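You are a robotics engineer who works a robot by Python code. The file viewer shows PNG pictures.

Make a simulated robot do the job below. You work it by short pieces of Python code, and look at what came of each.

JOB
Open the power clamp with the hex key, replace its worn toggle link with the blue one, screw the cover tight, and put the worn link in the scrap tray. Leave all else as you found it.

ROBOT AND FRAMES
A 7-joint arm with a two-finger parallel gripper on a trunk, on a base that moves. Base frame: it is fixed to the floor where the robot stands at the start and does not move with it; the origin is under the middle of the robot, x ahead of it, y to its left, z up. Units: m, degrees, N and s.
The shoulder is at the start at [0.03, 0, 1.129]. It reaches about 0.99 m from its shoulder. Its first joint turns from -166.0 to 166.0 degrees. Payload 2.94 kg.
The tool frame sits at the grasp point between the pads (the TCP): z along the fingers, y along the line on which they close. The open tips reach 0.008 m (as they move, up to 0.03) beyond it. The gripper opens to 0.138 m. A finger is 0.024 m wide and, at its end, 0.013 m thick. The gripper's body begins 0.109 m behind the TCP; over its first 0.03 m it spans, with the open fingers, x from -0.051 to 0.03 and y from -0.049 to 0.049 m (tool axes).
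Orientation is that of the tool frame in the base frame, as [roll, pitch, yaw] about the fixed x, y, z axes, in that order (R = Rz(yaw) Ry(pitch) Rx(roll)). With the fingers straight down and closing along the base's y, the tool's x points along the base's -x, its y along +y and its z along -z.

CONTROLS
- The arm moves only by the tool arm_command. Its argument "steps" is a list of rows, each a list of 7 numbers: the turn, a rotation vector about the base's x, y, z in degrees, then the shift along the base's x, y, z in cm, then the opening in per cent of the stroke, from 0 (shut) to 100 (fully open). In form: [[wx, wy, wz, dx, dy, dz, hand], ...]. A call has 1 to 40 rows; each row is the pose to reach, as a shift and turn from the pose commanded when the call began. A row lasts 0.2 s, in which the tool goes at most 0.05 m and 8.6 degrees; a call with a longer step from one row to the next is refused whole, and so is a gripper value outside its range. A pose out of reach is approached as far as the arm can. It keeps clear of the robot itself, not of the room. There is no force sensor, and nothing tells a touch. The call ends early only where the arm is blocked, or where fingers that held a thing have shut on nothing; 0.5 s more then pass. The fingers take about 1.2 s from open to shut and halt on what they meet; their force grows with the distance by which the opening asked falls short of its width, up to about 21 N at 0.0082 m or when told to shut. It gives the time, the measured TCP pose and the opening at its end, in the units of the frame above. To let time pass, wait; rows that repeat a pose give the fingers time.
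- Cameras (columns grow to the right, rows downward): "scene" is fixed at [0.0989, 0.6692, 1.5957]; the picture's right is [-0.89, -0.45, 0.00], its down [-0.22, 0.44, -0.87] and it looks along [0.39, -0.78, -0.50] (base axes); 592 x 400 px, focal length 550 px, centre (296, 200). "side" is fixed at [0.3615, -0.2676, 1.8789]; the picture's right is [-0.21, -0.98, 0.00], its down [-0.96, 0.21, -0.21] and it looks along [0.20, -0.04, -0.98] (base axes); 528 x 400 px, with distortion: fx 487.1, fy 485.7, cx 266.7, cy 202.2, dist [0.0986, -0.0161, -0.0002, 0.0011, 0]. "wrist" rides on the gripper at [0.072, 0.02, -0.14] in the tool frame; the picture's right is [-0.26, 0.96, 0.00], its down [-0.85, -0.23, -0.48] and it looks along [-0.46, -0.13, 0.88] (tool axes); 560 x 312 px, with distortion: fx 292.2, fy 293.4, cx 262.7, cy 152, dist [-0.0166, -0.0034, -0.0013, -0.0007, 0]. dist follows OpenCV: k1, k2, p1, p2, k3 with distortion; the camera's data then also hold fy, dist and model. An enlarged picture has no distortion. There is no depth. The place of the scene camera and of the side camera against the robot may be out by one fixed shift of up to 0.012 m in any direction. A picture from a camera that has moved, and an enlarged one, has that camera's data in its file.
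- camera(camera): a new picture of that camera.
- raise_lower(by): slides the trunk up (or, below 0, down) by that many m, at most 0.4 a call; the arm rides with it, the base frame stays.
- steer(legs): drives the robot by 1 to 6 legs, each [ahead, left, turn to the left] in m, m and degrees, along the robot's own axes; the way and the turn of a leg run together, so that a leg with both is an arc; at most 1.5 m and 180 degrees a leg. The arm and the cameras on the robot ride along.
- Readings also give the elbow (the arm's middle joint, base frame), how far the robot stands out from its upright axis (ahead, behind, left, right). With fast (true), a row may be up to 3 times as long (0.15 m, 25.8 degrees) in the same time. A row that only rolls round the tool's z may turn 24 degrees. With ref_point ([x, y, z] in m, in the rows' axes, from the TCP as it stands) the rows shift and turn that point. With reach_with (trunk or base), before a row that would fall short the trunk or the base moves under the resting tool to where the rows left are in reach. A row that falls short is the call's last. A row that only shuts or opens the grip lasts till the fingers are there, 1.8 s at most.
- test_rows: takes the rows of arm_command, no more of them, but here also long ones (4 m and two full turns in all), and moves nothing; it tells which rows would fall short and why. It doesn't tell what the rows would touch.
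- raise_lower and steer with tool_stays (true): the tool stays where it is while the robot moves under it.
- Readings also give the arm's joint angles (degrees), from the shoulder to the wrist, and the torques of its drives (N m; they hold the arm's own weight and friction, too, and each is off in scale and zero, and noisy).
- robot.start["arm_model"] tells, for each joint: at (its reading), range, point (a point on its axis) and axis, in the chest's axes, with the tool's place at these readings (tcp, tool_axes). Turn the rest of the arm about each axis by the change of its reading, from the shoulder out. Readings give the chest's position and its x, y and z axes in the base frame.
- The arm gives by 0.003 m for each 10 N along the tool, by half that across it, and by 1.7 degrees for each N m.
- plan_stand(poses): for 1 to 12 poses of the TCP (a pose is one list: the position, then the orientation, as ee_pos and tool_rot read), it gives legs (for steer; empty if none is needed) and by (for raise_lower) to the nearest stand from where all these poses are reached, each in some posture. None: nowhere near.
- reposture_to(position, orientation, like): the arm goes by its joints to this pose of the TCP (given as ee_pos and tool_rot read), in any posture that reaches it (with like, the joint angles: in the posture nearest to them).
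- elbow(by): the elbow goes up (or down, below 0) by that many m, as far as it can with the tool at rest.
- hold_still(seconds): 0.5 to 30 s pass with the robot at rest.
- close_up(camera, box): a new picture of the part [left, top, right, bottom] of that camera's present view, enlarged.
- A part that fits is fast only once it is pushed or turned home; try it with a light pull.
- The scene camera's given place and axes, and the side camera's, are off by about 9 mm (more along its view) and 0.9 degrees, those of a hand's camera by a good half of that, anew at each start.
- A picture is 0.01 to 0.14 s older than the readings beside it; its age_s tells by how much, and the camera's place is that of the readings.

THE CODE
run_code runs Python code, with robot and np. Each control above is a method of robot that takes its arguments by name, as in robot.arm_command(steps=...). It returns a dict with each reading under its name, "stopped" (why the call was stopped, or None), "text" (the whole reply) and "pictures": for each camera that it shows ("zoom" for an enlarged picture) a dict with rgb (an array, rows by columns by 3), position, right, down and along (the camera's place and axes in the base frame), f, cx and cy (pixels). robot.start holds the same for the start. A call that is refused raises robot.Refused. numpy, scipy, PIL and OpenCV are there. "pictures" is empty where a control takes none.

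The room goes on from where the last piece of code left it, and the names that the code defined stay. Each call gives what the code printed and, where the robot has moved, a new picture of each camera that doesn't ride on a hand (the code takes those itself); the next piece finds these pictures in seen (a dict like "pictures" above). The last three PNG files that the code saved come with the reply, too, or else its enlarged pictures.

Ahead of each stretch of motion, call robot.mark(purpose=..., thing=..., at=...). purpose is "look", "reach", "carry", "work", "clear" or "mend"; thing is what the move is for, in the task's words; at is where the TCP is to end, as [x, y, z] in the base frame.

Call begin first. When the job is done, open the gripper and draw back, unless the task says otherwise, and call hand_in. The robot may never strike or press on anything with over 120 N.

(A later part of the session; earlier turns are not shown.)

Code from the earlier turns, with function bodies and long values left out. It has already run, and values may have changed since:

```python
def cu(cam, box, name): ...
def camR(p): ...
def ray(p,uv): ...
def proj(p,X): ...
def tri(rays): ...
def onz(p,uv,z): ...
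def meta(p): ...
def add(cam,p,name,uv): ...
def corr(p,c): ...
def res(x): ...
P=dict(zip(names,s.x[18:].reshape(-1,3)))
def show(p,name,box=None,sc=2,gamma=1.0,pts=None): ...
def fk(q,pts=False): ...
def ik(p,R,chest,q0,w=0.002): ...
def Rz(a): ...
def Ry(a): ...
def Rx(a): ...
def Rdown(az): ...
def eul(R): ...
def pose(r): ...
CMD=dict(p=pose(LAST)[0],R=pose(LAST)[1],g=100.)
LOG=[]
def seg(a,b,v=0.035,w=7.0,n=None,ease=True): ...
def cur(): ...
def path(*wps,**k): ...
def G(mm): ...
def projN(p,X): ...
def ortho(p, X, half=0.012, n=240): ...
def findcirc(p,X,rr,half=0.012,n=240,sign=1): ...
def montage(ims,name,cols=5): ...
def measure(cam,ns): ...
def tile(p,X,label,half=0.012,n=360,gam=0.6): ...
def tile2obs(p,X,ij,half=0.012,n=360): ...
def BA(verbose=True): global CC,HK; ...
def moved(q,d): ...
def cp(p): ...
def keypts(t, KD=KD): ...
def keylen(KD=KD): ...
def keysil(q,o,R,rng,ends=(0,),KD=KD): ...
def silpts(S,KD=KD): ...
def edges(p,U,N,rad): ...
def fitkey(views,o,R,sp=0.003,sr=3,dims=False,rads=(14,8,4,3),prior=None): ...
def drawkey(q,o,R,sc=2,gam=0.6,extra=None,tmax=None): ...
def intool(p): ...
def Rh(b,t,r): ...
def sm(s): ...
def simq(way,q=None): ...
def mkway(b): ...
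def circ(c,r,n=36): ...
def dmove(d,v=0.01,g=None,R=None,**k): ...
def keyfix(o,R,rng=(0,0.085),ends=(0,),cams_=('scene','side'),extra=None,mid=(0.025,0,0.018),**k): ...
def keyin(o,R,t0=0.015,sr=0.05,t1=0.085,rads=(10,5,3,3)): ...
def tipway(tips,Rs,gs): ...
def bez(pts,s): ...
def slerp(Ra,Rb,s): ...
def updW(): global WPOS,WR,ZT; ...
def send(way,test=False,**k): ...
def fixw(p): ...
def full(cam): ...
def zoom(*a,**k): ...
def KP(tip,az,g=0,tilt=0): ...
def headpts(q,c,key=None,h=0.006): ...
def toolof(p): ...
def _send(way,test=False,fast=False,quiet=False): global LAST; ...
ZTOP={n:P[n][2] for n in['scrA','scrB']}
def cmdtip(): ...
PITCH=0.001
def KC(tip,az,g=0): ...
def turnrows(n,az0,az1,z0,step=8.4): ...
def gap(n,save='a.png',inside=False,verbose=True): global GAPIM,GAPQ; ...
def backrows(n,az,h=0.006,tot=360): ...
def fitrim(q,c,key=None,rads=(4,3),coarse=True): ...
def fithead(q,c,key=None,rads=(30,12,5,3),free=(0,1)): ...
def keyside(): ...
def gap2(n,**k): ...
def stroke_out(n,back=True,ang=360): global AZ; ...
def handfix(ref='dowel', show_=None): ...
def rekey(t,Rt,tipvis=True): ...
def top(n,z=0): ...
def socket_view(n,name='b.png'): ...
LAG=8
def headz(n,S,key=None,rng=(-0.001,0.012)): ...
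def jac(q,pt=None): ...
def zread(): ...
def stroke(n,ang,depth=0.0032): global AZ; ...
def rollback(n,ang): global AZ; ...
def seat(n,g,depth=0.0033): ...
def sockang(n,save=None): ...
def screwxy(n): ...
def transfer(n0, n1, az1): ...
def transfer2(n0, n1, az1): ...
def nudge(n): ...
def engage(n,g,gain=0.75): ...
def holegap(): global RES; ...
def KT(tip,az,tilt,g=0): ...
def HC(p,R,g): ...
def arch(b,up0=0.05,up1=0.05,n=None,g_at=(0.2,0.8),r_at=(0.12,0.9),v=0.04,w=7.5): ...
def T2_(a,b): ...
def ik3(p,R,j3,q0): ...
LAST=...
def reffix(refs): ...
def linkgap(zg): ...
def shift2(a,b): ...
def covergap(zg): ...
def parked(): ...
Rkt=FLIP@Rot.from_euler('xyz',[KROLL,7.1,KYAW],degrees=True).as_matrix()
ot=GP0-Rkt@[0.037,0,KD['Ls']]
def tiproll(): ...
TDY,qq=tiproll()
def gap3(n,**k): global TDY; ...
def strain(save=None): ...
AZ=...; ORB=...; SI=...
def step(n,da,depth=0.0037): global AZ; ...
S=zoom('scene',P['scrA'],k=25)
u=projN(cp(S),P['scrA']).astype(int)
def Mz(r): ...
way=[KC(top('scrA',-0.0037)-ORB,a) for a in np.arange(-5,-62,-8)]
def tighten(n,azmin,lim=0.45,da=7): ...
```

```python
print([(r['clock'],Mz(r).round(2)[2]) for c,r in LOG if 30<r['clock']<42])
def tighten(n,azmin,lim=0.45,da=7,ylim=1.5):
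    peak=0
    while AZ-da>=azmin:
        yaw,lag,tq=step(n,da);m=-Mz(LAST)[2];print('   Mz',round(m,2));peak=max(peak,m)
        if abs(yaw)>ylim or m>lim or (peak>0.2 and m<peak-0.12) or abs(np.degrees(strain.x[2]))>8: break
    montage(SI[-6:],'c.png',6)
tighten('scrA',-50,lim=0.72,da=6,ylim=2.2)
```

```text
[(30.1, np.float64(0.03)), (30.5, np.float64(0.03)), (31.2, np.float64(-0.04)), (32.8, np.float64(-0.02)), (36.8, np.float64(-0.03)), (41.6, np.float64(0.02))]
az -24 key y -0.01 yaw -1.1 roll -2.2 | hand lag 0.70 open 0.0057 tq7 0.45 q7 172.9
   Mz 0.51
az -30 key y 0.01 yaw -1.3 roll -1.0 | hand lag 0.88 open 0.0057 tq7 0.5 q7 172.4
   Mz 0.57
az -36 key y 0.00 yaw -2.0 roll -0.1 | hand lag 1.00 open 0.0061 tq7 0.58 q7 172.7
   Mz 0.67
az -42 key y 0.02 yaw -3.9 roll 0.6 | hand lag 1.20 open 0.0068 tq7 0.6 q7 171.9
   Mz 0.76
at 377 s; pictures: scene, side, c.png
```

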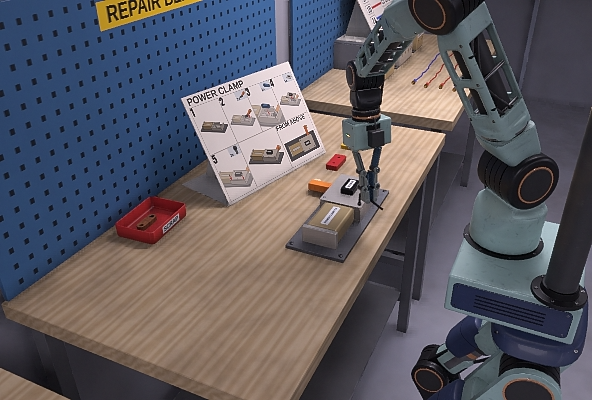

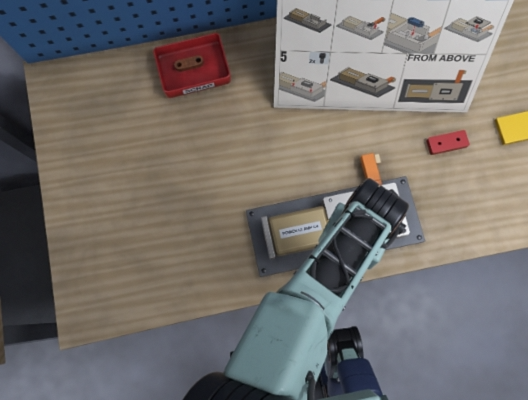

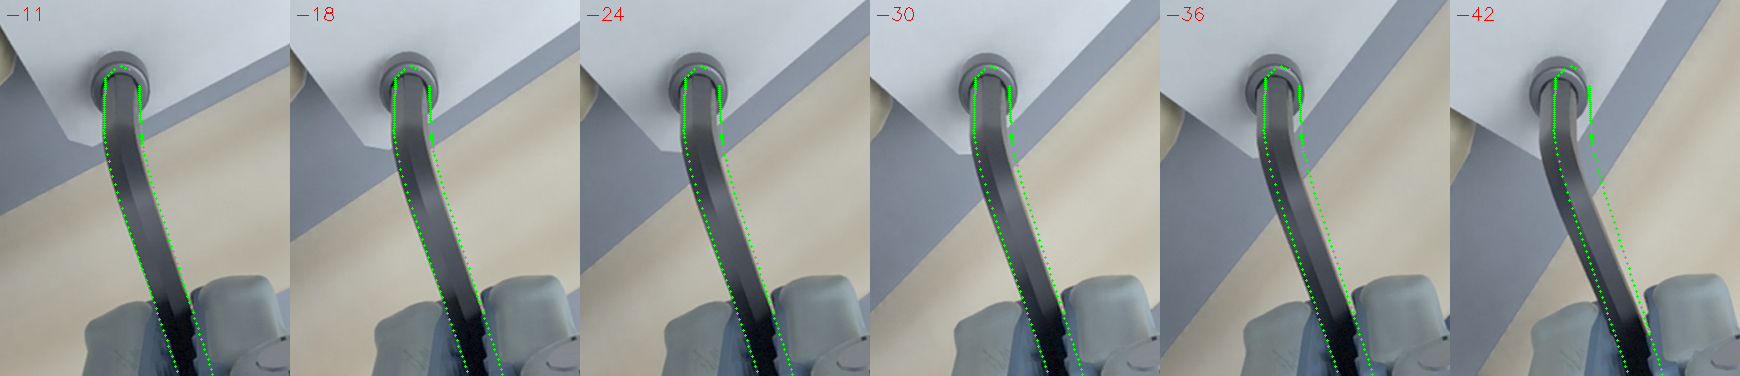

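```python
import inspect
n='scrA'
way=[KC(top(n,z)-ORB,a) for z,a in((-0.0037,-35),(-0.0035,-28),(-0.002,-26),(0.0,-26),(0.004,-26),(0.009,-26))]
robot.mark(purpose='work',thing='hex key out of the tightened screw',at=list(map(float,way[-1][0])))
send(way);AZ=-26
print(Mz(LAST))
strain.x=np.zeros(3);im,*_=strain()
g=gap3(n,save='c.png',zr=0.0013,update=False)
```

```text
t 378.3 pos [ 0.4205 -0.4241  0.9822] err [-0.88  0.84  0.14] [ 0.14 -0.04 -0.37] open 0.005 
  q [-48.2, 28.4, -78.3, 126.8, 31.1, 58.9, 156.4] tq [0.39, -5.01, -3.46, -3.27, -0.14, 0.3, 0.02]
[ 0.1114  0.3292 -0.0205]
az -26 key y 0.04 yaw 0.2 roll -2.2 | hand lag -0.37 open 0.005 tq7 0.02 q7 156.4
  head du mm 0.02 gap [-1.47 -0.71  8.58] raised -0.04 resid [-0.61 -1.08 -0.46] key [40.56  0.4  47.66] [-1.3  7.   0. ] q 0.05 0.32 rms 0.59 [154, 60, 32]
     tip dy -0.08 2.17 gap [-1.44 -0.64  8.58]
at 378 s; pictures: scene, side, c.png
```

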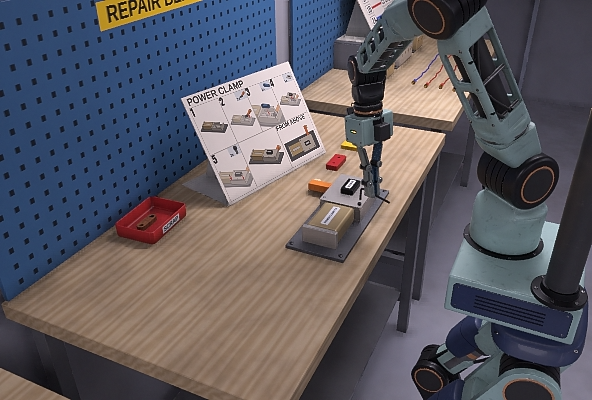

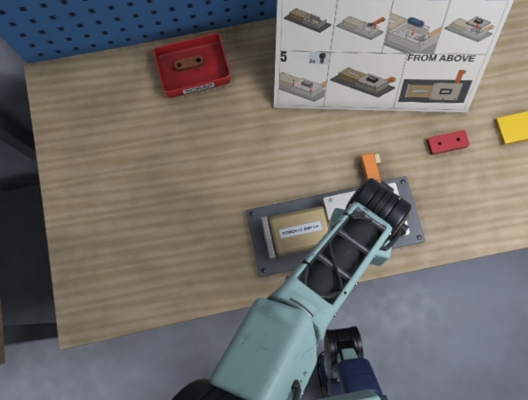

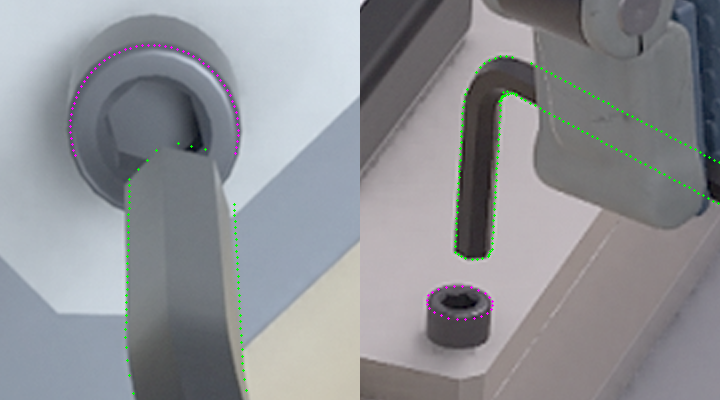

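```python
g=gap3('scrA',save='c.png',zr=0.0013)
try: print(sockang('scrA'))
except Exception as e: print(e)
print(ot,Rkt)
HOV=np.array([0.0004,0.0008,0])+Rdown(360)[:,1]*TDY;ORB=np.array([0,0.0003,0])
way=transfer2('scrA','scrB',360)
print(len(way));print([ (w[0]+w[1]@ot).round(4).tolist() for w in way[:8]])
send(way,test=True)
```

```text
  head du mm 0.02 gap [-1.47 -0.73  8.61] raised -0.08 resid [-0.57 -1.12 -0.32] key [40.54  0.4  47.82] [-1.2  7.   0. ] q 0.05 0.32 rms 0.59 [154, 60, 32]
     tip dy -0.2 2.34 gap [-1.38 -0.55  8.61]
-9.0
[0.0405 0.0004 0.0478] [[-0.9926  0.0007 -0.1218]
 [-0.0017  0.9998  0.0199]
 [ 0.1218  0.0199 -0.9924]]
24
[[0.4533, -0.4471, 0.9299], [0.4542, -0.4682, 0.9308], [0.4544, -0.497, 0.9319], [0.454, -0.5257, 0.9332], [0.4531, -0.5468, 0.9342], [0.4517, -0.5524, 0.9346], [0.4438, -0.5386, 0.9353], [0.4312, -0.5288, 0.9367]]
every row is in reach
at 378 s; pictures: scene, side, c.png
```

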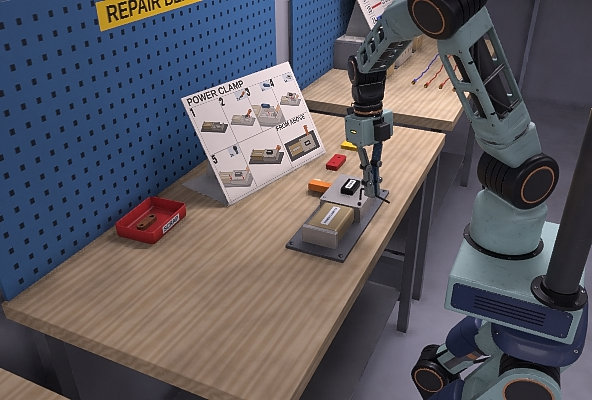

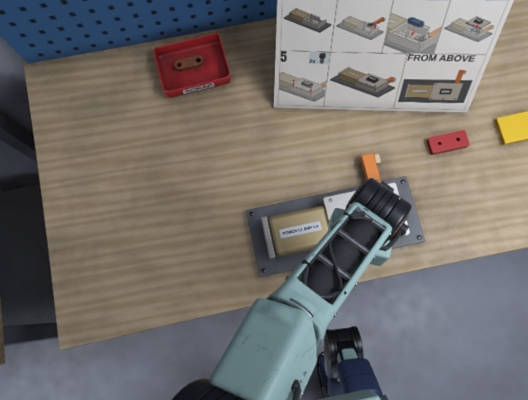

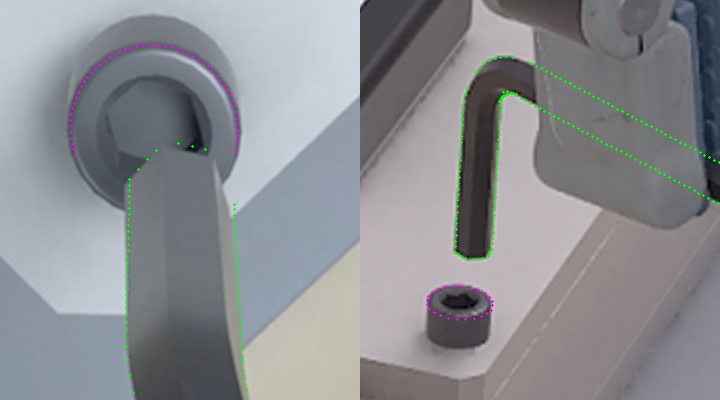

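```python
robot.mark(purpose='carry',thing='hex key to the second cover screw',at=list(map(float,way[-1][0])))
send(way);AZ=360
g=gap3('scrB',zr=0.0005,save='c.png')
```

```text
t 384.1 pos [ 0.4199 -0.5647  0.9806] err [ 0.91  0.58 -0.41] [-0.05  0.    0.05] open 0.005 
  q [94.7, 47.0, 81.8, 116.6, -52.0, 73.5, -170.0] tq [0.1, -8.91, 6.16, -2.34, -0.18, 0.19, 0.03]
  head du mm 0.03 gap [ 0.62 -1.32  2.7 ] raised 3.96 resid [ 1.27 -0.25 -1.22] key [40.26  0.46 47.92] [-1.3  7.  -0.1] q 0.07 0.39 rms 0.51 [158, 60, 32]
     tip dy -0.08 2.21 gap [ 0.62 -1.24  2.7 ]
at 384 s; pictures: scene, side, c.png
```

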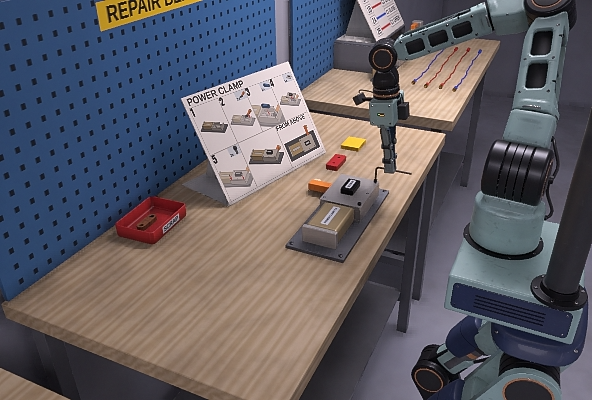

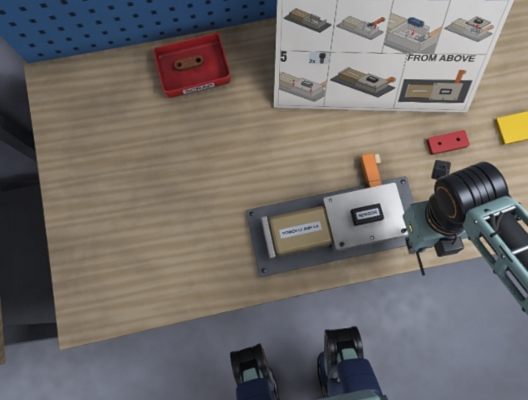

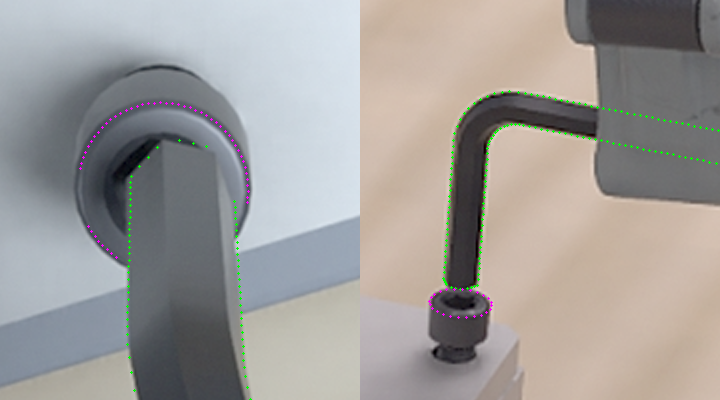

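```python
robot.mark(purpose='work',thing='hex key into the second cover screw',at=list(map(float,CMD['p']-[0,0,0.006])))
print(engage('scrB',g))
```

```text
head du mm 0.03 gap [ 0.01 -0.39 -2.68] raised 3.98 resid [ 1.21 -0.49 -0.73] key [40.28  0.39 48.12] [-1.2  7.  -0.1] q 0.04 0.35 rms 0.45 [158, 60, 33]
     tip dy -0.24 1.84 gap [ 0.01 -0.15 -2.69]
True
at 385 s; pictures: scene, side, b.png
```

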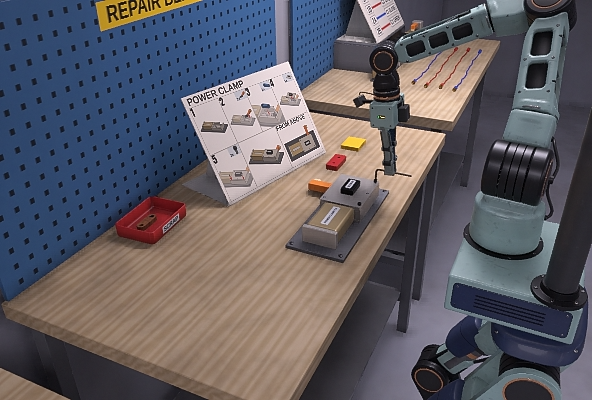

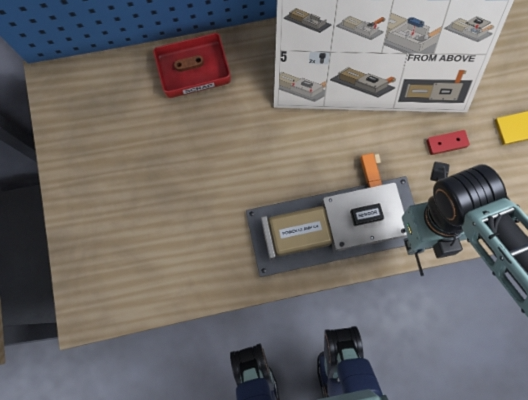

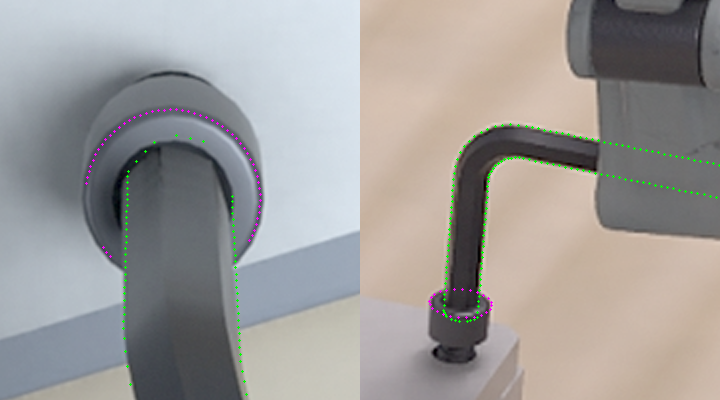

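```python
n='scrB'
w=[(p-ORB,R,g) for p,R,g in turnrows(n,360,-60,ZTOP[n]-0.0033,step=12)]
send(w,test=True)
w=[(p-ORB,R,g) for p,R,g in turnrows(n,360,-8,ZTOP[n]-0.0033,step=12)]
send(w,test=True)
```

```text
every row is in reach
every row is in reach
at 385 s; pictures: scene, side
```

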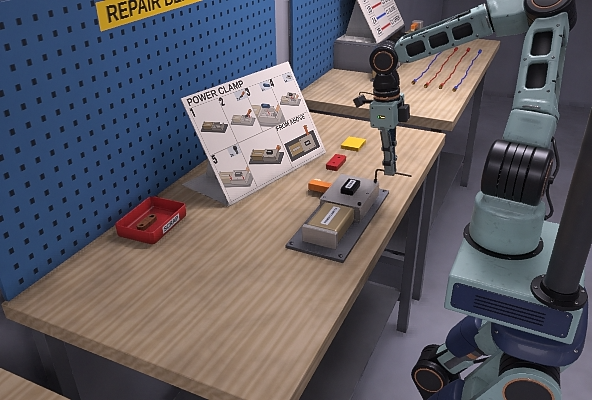

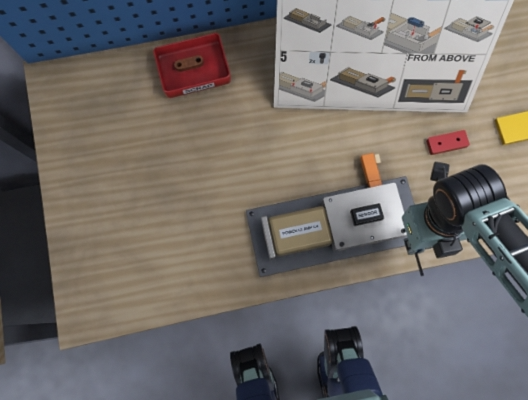

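```python
robot.mark(purpose='work',thing='screw the second cover screw down with the hex key',at=list(map(float,CMD['p']+[0,0,0.011])))
print(stroke('scrB',-368,depth=0.0033),AZ);print(sockang('scrB'))
```

```text
t 395.5 pos [ 0.4191 -0.5635  0.9871] err [-0.58  1.07  1.77] [ 0.15 -0.08  0.02] open 0.005 
  q [34.7, 15.8, 0.1, 116.4, -6.1, 53.0, 148.8] tq [-0.14, -9.74, -0.02, -3.58, -0.19, 0.17, 0.09]
  head du mm 0.03 gap [-0.4  -0.43  9.62] raised 2.94 resid [-0.16 -0.14  0.93] key [40.02  0.52 48.55] [-1.2  6.5 -0.2] q 0.06 0.36 rms 0.49 [158, 60, 33]
     tip dy 0.36 2.74 gap [-0.4  -0.79  9.62]
(array([-0.0004, -0.0008,  0.0096]), np.float64(-0.040000000000040004)) 0
2.0
at 395 s; pictures: scene, side, c.png
```

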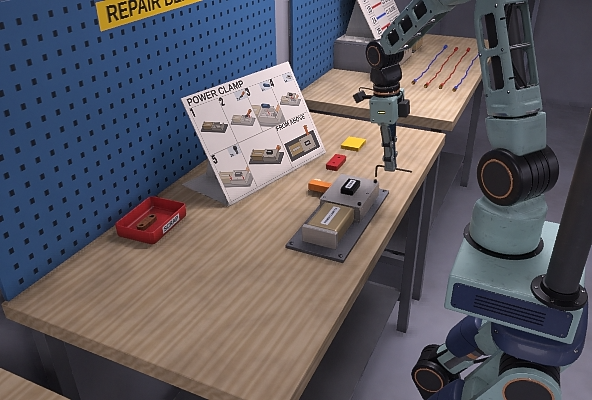

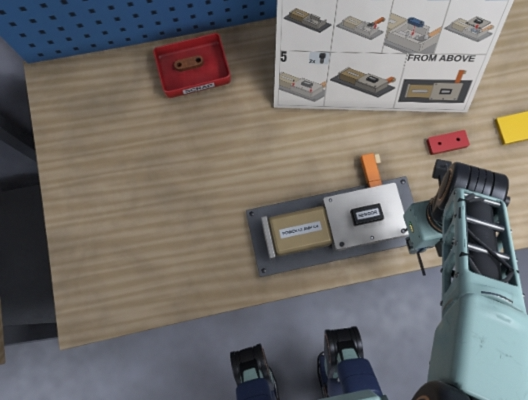

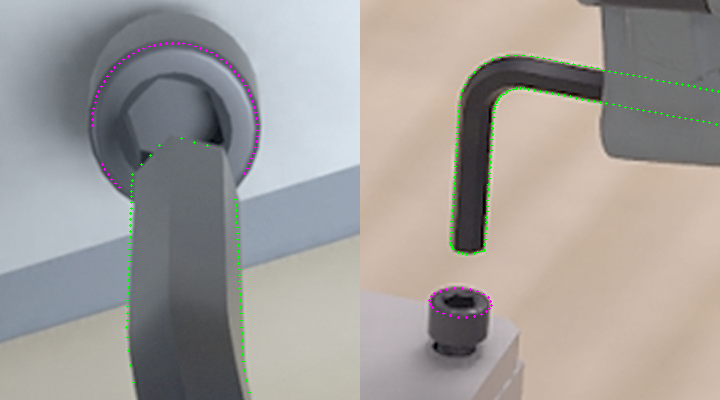

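```python
HOV=np.array([0.0007,0.0003,-0.0004])+Rdown(360)[:,1]*TDY
robot.mark(purpose='work',thing='wind the hex key back for the next turn',at=list(map(float,CMD['p']-[0,0,0.005])))
g=rollback('scrB',-360);print(AZ,g,RES)
```

```text
t 400.1 pos [ 0.4189 -0.5636  0.9808] err [0.08 0.61 0.01] [-0.05  0.02  0.14] open 0.005 
  q [95.7, 48.0, 83.4, 117.3, -53.0, 74.1, -169.2] tq [0.15, -8.14, 6.62, -2.52, -0.21, 0.31, 0.04]
  head du mm 0.03 gap [-1.04 -0.52  4.34] raised 2.9 resid [-0.26 -0.47  0.08] key [40.01  0.54 48.71] [-1.2  6.6 -0.2] q 0.07 0.35 rms 0.52 [158, 60, 34]
     tip dy 0.4 2.5 gap [-1.04 -0.92  4.35]
360 [-0.001  -0.0009  0.0044] [-0.0003 -0.0005  0.0001]
at 400 s; pictures: scene, side, a.png
```

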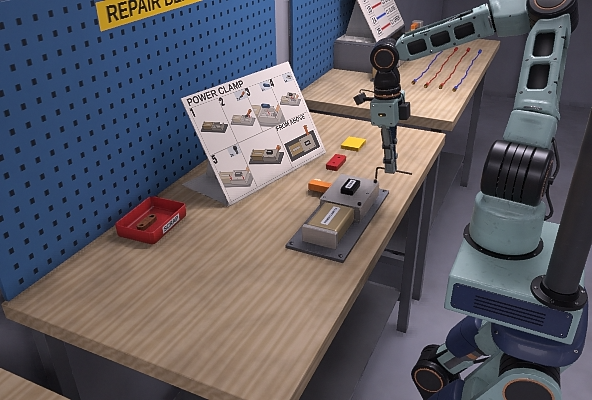

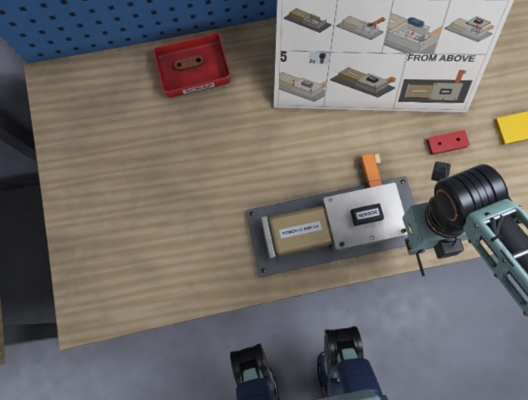

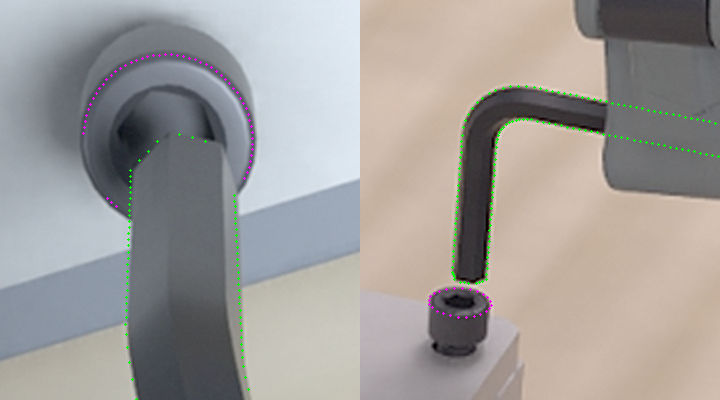

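```python
robot.mark(purpose='work',thing='screw the second cover screw down with the hex key',at=list(map(float,CMD['p']-[0,0,0.007])))
ok=engage('scrB',g);print(ok)
if ok:
    print(stroke('scrB',-368,depth=0.0033),AZ);print(sockang('scrB'))
```

```text
head du mm 0.03 gap [-0.1   0.34 -3.53] raised 3.04 resid [ 0.19 -0.25 -0.28] key [40.    0.58 48.63] [-1.2  6.7 -0.2] q 0.03 0.35 rms 0.56 [157, 60, 33]
     tip dy 0.56 1.98 gap [-0.1  -0.22 -3.52]
True
t 411.6 pos [ 0.42   -0.5641  0.9851] err [0.26 0.46 0.41] [-0.05 -0.09 -0.26] open 0.0054 
  q [37.8, 15.6, 3.6, 116.8, -7.1, 52.4, 150.0] tq [-0.12, -9.67, 0.05, -4.08, -0.16, 0.24, 0.04]
  head du mm 0.03 gap [ 0.56 -0.54  8.78] raised 1.94 resid [ 0.66 -0.01  0.17] key [39.82  0.43 49.24] [-1.2  5.9 -0.1] q 0.05 0.36 rms 0.44 [158, 60, 34]
     tip dy -0.08 2.55 gap [ 0.56 -0.46  8.78]
(array([ 0.0006, -0.0005,  0.0088]), np.float64(-0.09999999999998899)) 0
4.0
at 412 s; pictures: scene, side, b.png, c.png
```

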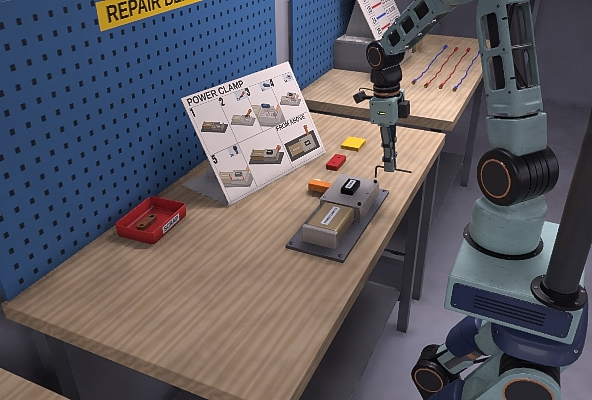

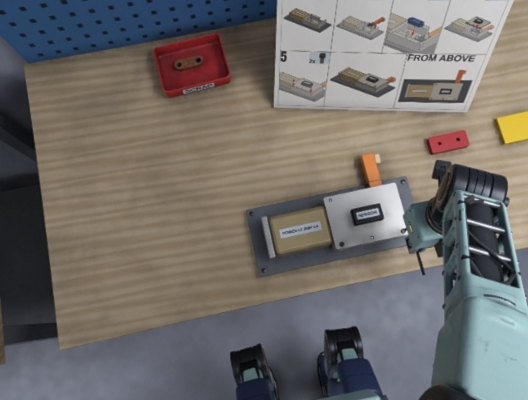

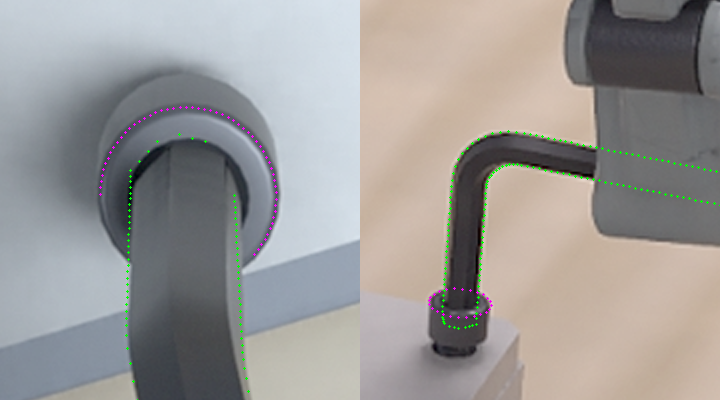

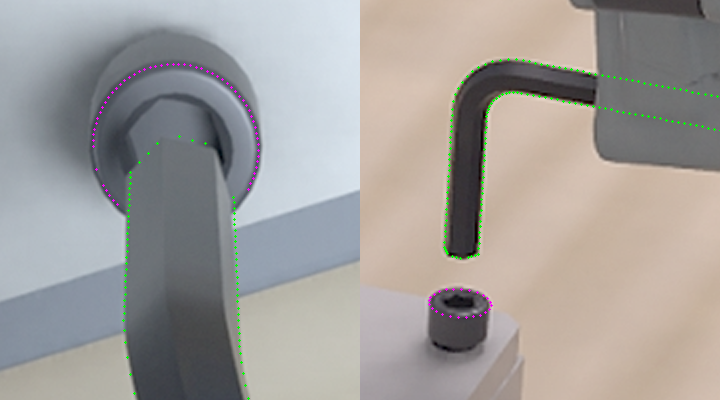

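```python
HOV=np.array([0.0001,-0.0002,-0.0002])+Rdown(360)[:,1]*TDY
robot.mark(purpose='work',thing='wind the hex key back for the next turn',at=list(map(float,CMD['p']-[0,0,0.005])))
g=rollback('scrB',-360);print(AZ,g,RES)
robot.mark(purpose='work',thing='screw the second cover screw down with the hex key',at=list(map(float,CMD['p']-[0,0,0.007])))
ok=np.hypot(g[0],g[1])<0.002 and engage('scrB',g);print(ok)
if ok:
    print(stroke('scrB',-368,depth=0.0033),AZ);print(sockang('scrB'))
```

```text
t 415.8 pos [ 0.42   -0.5647  0.9801] err [ 0.81 -0.56  0.17] [-0.05  0.07  0.02] open 0.0054 
  q [95.9, 48.1, 83.4, 117.4, -53.2, 73.6, -169.1] tq [-0.02, -8.26, 6.77, -2.76, -0.14, 0.33, 0.03]
  head du mm 0.03 gap [ 0.62 -0.7   4.14] raised 1.96 resid [ 0.79 -0.74  0.06] key [39.8   0.47 49.31] [-1.2  5.9 -0.1] q 0.06 0.36 rms 0.48 [158, 60, 34]
     tip dy 0.0 2.31 gap [ 0.62 -0.7   4.14]
360 [ 0.0006 -0.0007  0.0041] [ 0.0008 -0.0007  0.0001]
  head du mm 0.03 gap [ 0.04  0.32 -3.08] raised 2.04 resid [0.94 0.02 0.03] key [39.73  0.54 49.26] [-1.2  5.9 -0.2] q 0.04 0.33 rms 0.59 [158, 60, 33]
     tip dy 0.44 1.87 gap [ 0.04 -0.12 -3.07]
True
t 427.1 pos [ 0.4199 -0.566   0.9835] err [ 0.51 -1.44 -0.35] [0.15 0.15 0.  ] open 0.005 
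  q [37.6, 15.8, 3.0, 116.8, -6.4, 51.9, 148.9] tq [-0.31, -9.95, 0.27, -3.56, -0.14, 0.26, 0.08]
  head du mm 0.03 gap [ 1.24 -1.27  8.33] raised 0.94 resid [ 1.78 -1.19 -0.15] key [39.43  0.36 49.8 ] [-1.2  5.2 -0.1] q 0.05 0.38 rms 0.46 [158, 60, 34]
     tip dy -0.28 2.38 gap [ 1.24 -0.99  8.33]
(array([ 0.0012, -0.001 ,  0.0083]), np.float64(-0.09999999999998899)) 0
4.0
at 427 s; pictures: scene, side, a.png, b.png, c.png
```

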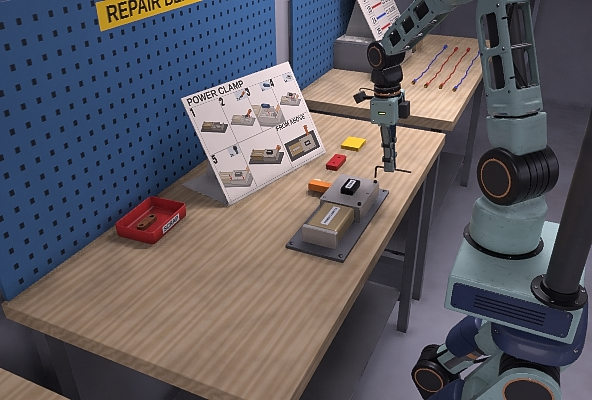

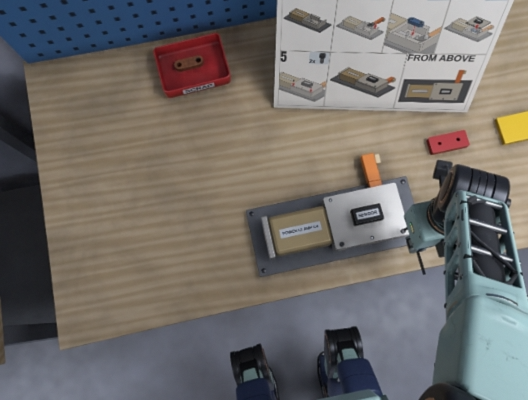

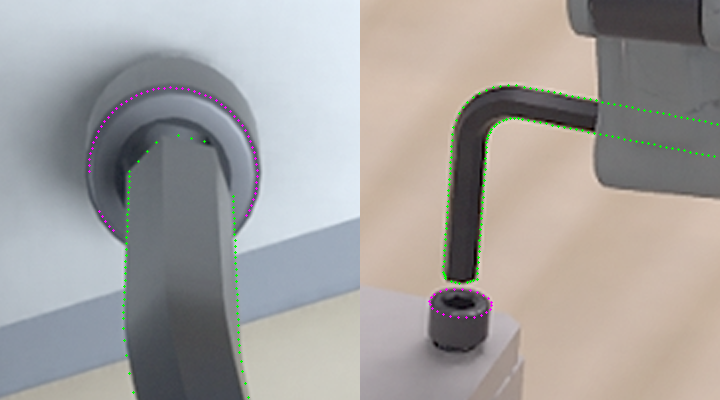

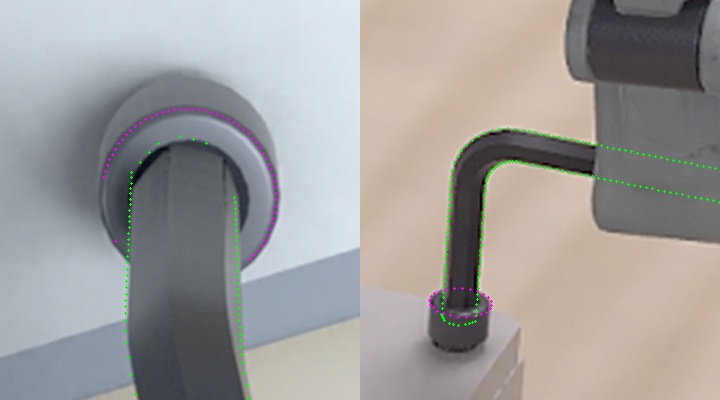

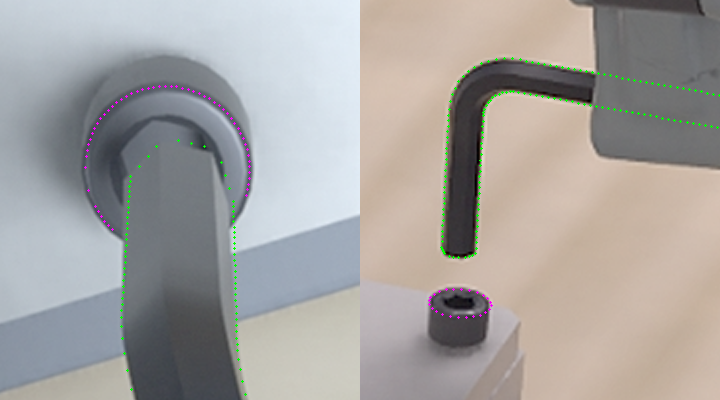

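```python
HOV=np.array([0.0005,-0.0004,-0.0001])+Rdown(360)[:,1]*TDY
robot.mark(purpose='work',thing='wind the hex key back for the last turn',at=list(map(float,CMD['p']-[0,0,0.005])))
g=rollback('scrB',-360);print(AZ,g,RES)
robot.mark(purpose='work',thing='screw the second cover screw tight with the hex key',at=list(map(float,CMD['p']-[0,0,0.007])))
ok=np.hypot(g[0],g[1])<0.002 and engage('scrB',g);print(ok)
if ok:
    n='scrB';z0=ZTOP[n]
    w=[(p-ORB,R,g_) for p,R,g_ in turnrows(n,360,45,z0-0.0036)]
    robot.mark(purpose='work',thing='screw the second cover screw tight with the hex key',at=list(map(float,w[-1][0])))
    send(w);ZTOP[n]=z0-PITCH*(315-LAG)/360;AZ=45;strain.x=np.zeros(3);SI=[]
    im,*_=strain();print(Mz(LAST));g=gap3(n,save='c.png',zr=0.0005,update=False)
```

```text
t 431.4 pos [ 0.418  -0.564   0.9778] err [-0.55  0.14 -1.1 ] [ 0.24  0.11 -0.32] open 0.005 
  q [96.6, 48.1, 83.7, 118.2, -53.3, 72.6, -168.9] tq [0.29, -8.84, 6.76, -2.51, -0.08, 0.23, 0.0]
  head du mm 0.03 gap [-0.43  0.3   3.75] raised 0.9 resid [ 0.21  0.15 -0.25] key [39.4   0.44 49.88] [-1.2  5.1 -0.1] q 0.06 0.32 rms 0.48 [158, 60, 35]
     tip dy -0.04 2.07 gap [-0.43  0.34  3.75]
360 [-0.0004  0.0003  0.0038] [ 0.0002  0.0002 -0.0003]
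  head du mm 0.03 gap [ 0.11 -0.41 -3.5 ] raised 1.04 resid [ 0.82 -0.38 -0.63] key [39.38  0.43 49.69] [-1.2  5.1 -0.1] q 0.03 0.33 rms 0.55 [158, 60, 35]
     tip dy -0.16 1.79 gap [ 0.11 -0.25 -3.51]
True
t 440.5 pos [ 0.4285 -0.5891  0.9704] err [-0.88 -0.02  0.12] [-0.36 -0.14 -0.16] open 0.005 
  q [43.8, 17.0, 8.9, 118.1, -11.4, 45.2, 107.4] tq [-1.04, -8.53, 1.42, -3.54, 0.15, -0.18, 0.03]
az 45 key y -0.04 yaw 0.3 roll -2.4 | hand lag -0.19 open 0.005 tq7 0.03 q7 107.4
[ 0.078  -0.245  -0.0136]
  head du mm 0.03 gap [ 0.14  0.05 -3.98] raised 0.41 resid [-0.02  0.8   0.15] key [39.38  0.44 49.86] [-1.2  5.1 -0.1] q 0.07 0.62 rms 0.49 [150, 60, 29]
     tip dy 0.12 1.8 gap [ 0.22 -0.03 -3.97]
at 440 s; pictures: scene, side, a.png, b.png, c.png
```

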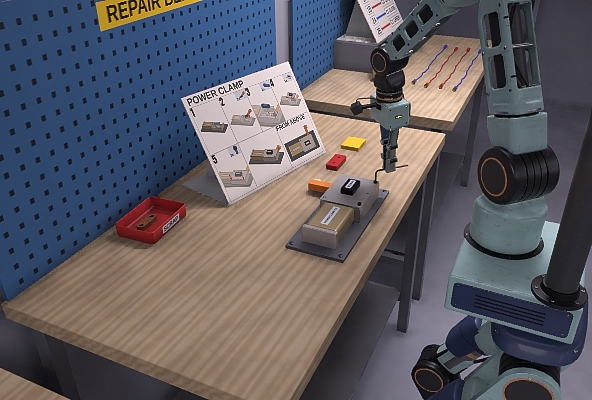

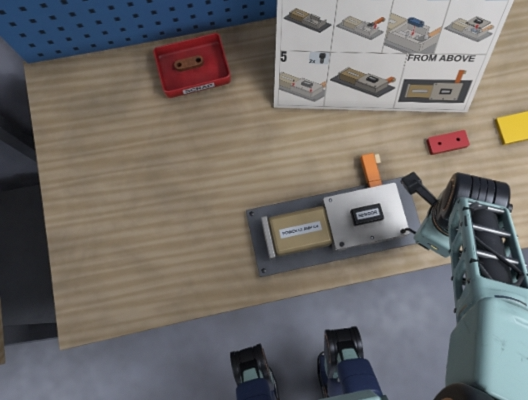

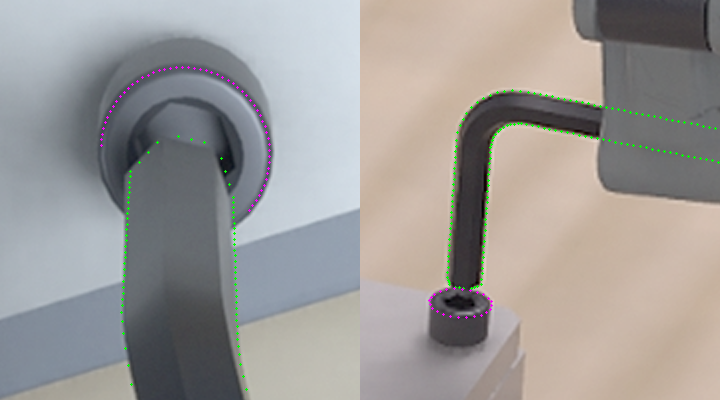

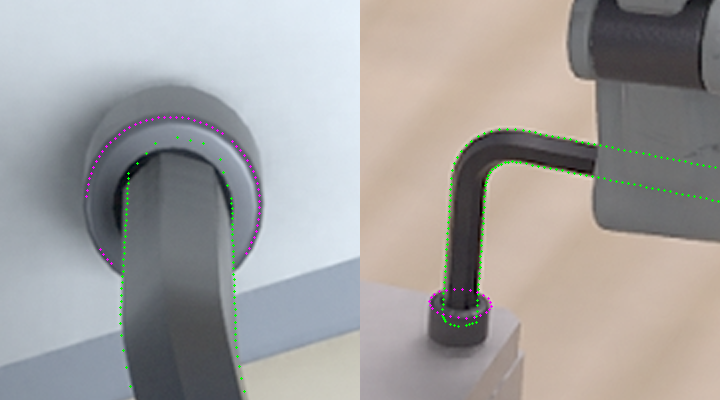

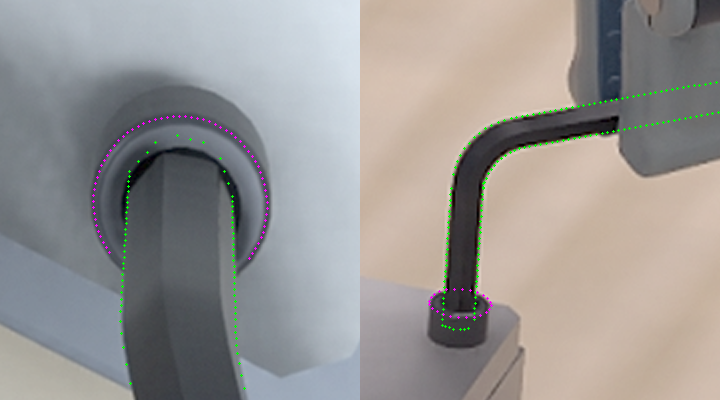

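```python
n='scrB';ZTOP[n]=P[n][2]+0.00025
w=[KC(top(n,-0.0037)-ORB,a) for a in np.linspace(45,-3,7)[1:]]
robot.mark(purpose='work',thing='tighten the second cover screw with the hex key',at=list(map(float,KC(top(n,-0.0037)-ORB,-55)[0])))
send(w);AZ=-3;im,*_=strain();SI.append(im);print(Mz(LAST))
if -Mz(LAST)[2]<0.5: tighten(n,-34,lim=0.6,da=15,ylim=1.6)
```

```text
t 442.0 pos [ 0.4173 -0.5639  0.9698] err [-1.77 -1.16 -0.25] [-0.04  0.26  0.11] open 0.005 
  q [37.8, 16.4, 3.1, 118.6, -6.1, 49.1, 151.9] tq [0.25, -9.96, -0.33, -4.71, -0.16, -0.18, 0.09]
az -3 key y -0.00 yaw 0.0 roll -2.4 | hand lag 0.02 open 0.005 tq7 0.09 q7 151.9
[-0.3478 -0.0083 -0.0577]
az -18 key y -0.00 yaw -0.3 roll -2.2 | hand lag 0.12 open 0.005 tq7 0.28 q7 165.1
   Mz 0.25
az -33 key y -0.04 yaw -0.6 roll 0.1 | hand lag 0.04 open 0.005 tq7 0.31 q7 172.2
   Mz 0.31
at 444 s; pictures: scene, side, c.png
```

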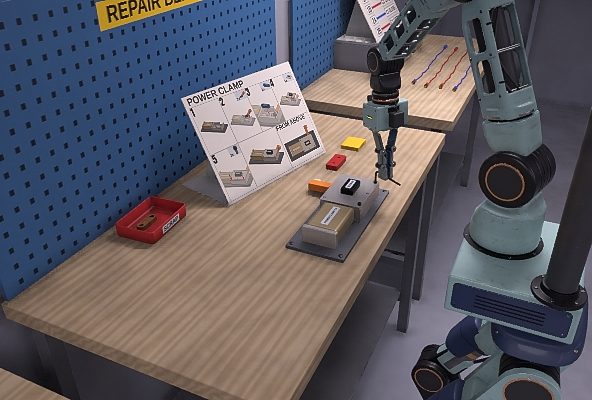

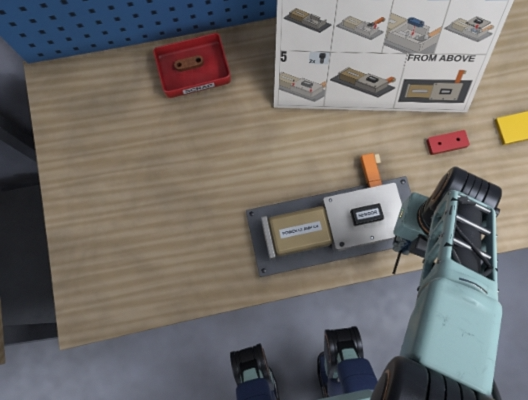

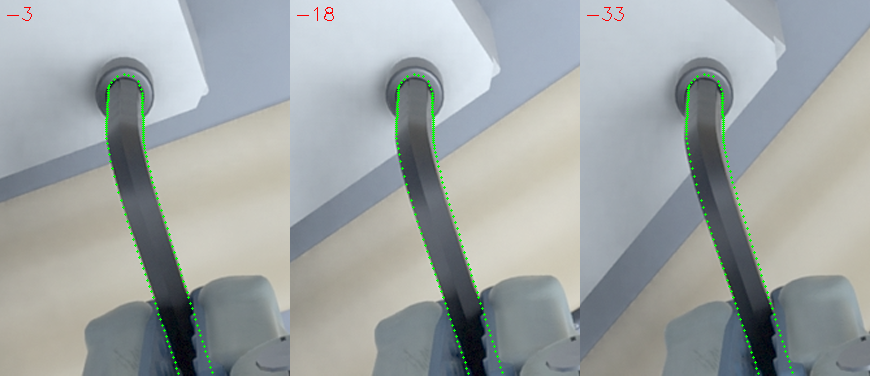

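```python
send([KC(top(n,-0.0037)-ORB,a) for a in np.arange(-39,-100,-6.)],test=True)
print(LAST['text'])
g=gap3(n,save='c.png',zr=0.0005,update=False)
```

```text
would fall short: row 10, 11 (row 10: joint 6, 7 at its end (1 is at the shoulder); short by 0.002 m and 3.0 degrees; another posture of the arm reaches the last pose; with reach_with the robot looks for a place from which the rows are in reach)
clock: 443.6
ee_pos: [0.4253, -0.5441, 0.9698]
tool_rot: [179.0, 5.3, -32.9]
opening: 0.005
joint angles: [16.5, 17.5, -20.4, 118.3, 6.1, 50.6, 172.2]
joint torques: [0.02, -9.28, -0.23, -3.61, 0.21, 0.12, 0.31]
elbow: [0.2421, -0.3733, 1.4634]
joints allow a turn about the tool's z of: [0.0, -360.0]
trunk travel left (down, up): [-0.349, 0.104]
robot x, y, heading: [0.0829, -0.3219, -0.5]
stands out: [0.429, 0.283, 0.283, 0.304]
chest position: [0.0841, -0.3216, 1.1289]
chest axes: [[1.0, -0.0077, 0.0002], [0.0077, 1.0, 0.0002], [-0.0002, -0.0002, 1.0]]
  head du mm 0.03 gap [-0.05  0.17 -3.73] raised 0.04 resid [ 0.01 -0.25  0.31] key [39.17  0.01 49.87] [-1.   5.   0.2] q 0.03 0.32 rms 0.83 [152, 60, 32]
     tip dy -0.4 2.0 gap [ 0.17  0.51 -3.74]
at 444 s; pictures: scene, side, c.png
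```

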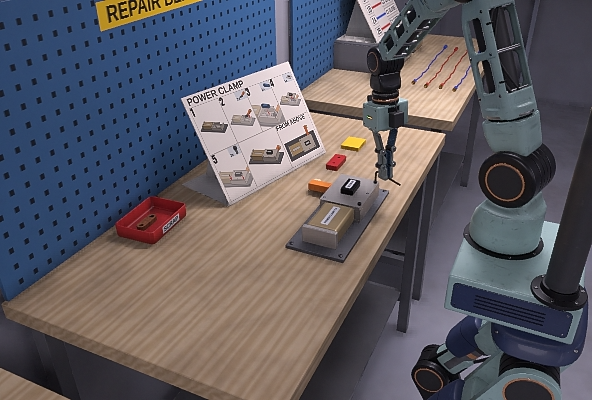

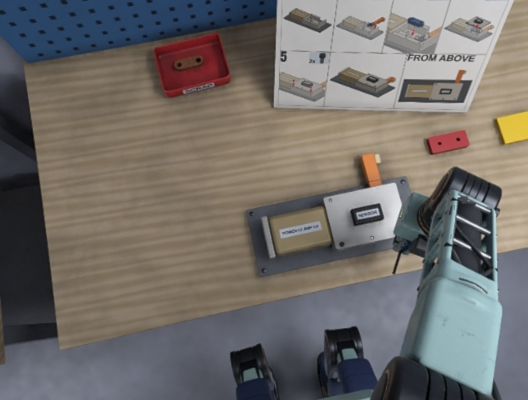

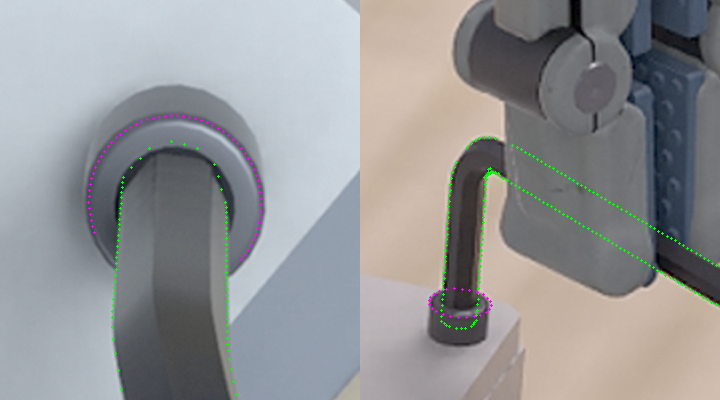

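```python
robot.mark(purpose='work',thing='tighten the second cover screw with the hex key',at=list(map(float,KC(top(n,-0.0037)-ORB,-63)[0])))
tighten(n,-64,lim=0.68,da=10,ylim=2.0);print(LAST['joint angles'],LAST['elbow'])
```

```text
az -43 key y -0.05 yaw -0.7 roll 0.1 | hand lag 0.25 open 0.005 tq7 0.41 q7 172.1
   Mz 0.43
az -53 key y -0.02 yaw -1.2 roll 0.2 | hand lag 0.44 open 0.0055 tq7 0.56 q7 172.1
   Mz 0.61
az -63 key y -0.31 yaw -2.3 roll -0.1 | hand lag 0.32 open 0.0063 tq7 0.49 q7 172.3
   Mz 0.57
[-22.7, 37.1, -71.5, 117.8, 40.4, 62.0, 172.3] [0.3307, -0.2662, 1.4123]
at 446 s; pictures: scene, side, c.png
```

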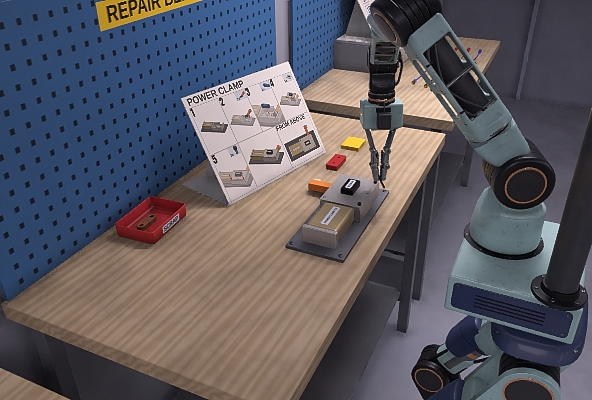

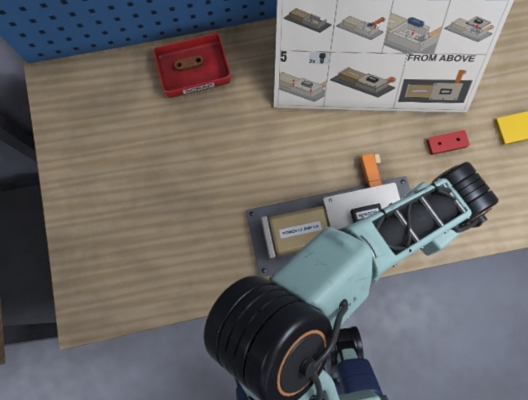

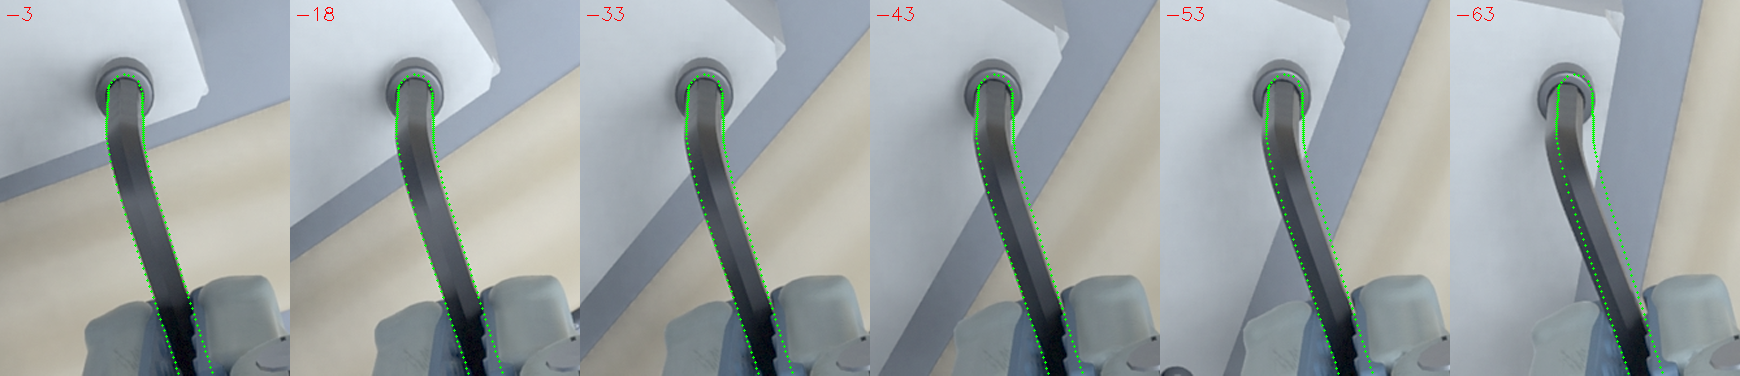

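```python
robot.mark(purpose='work',thing='tighten the second cover screw with the hex key',at=list(map(float,KC(top(n,-0.0037)-ORB,-71)[0])))
tighten(n,-71.5,lim=0.68,da=8,ylim=3.0);print(LAST['joint angles'],LAST['elbow'])
```

```text
az -71 key y -0.34 yaw -2.6 roll 0.2 | hand lag 0.79 open 0.0063 tq7 0.58 q7 171.7
   Mz 0.69
[-26.3, 46.8, -80.4, 117.6, 50.3, 69.6, 171.7] [0.3685, -0.2341, 1.3709]
at 447 s; pictures: scene, side, c.png
```

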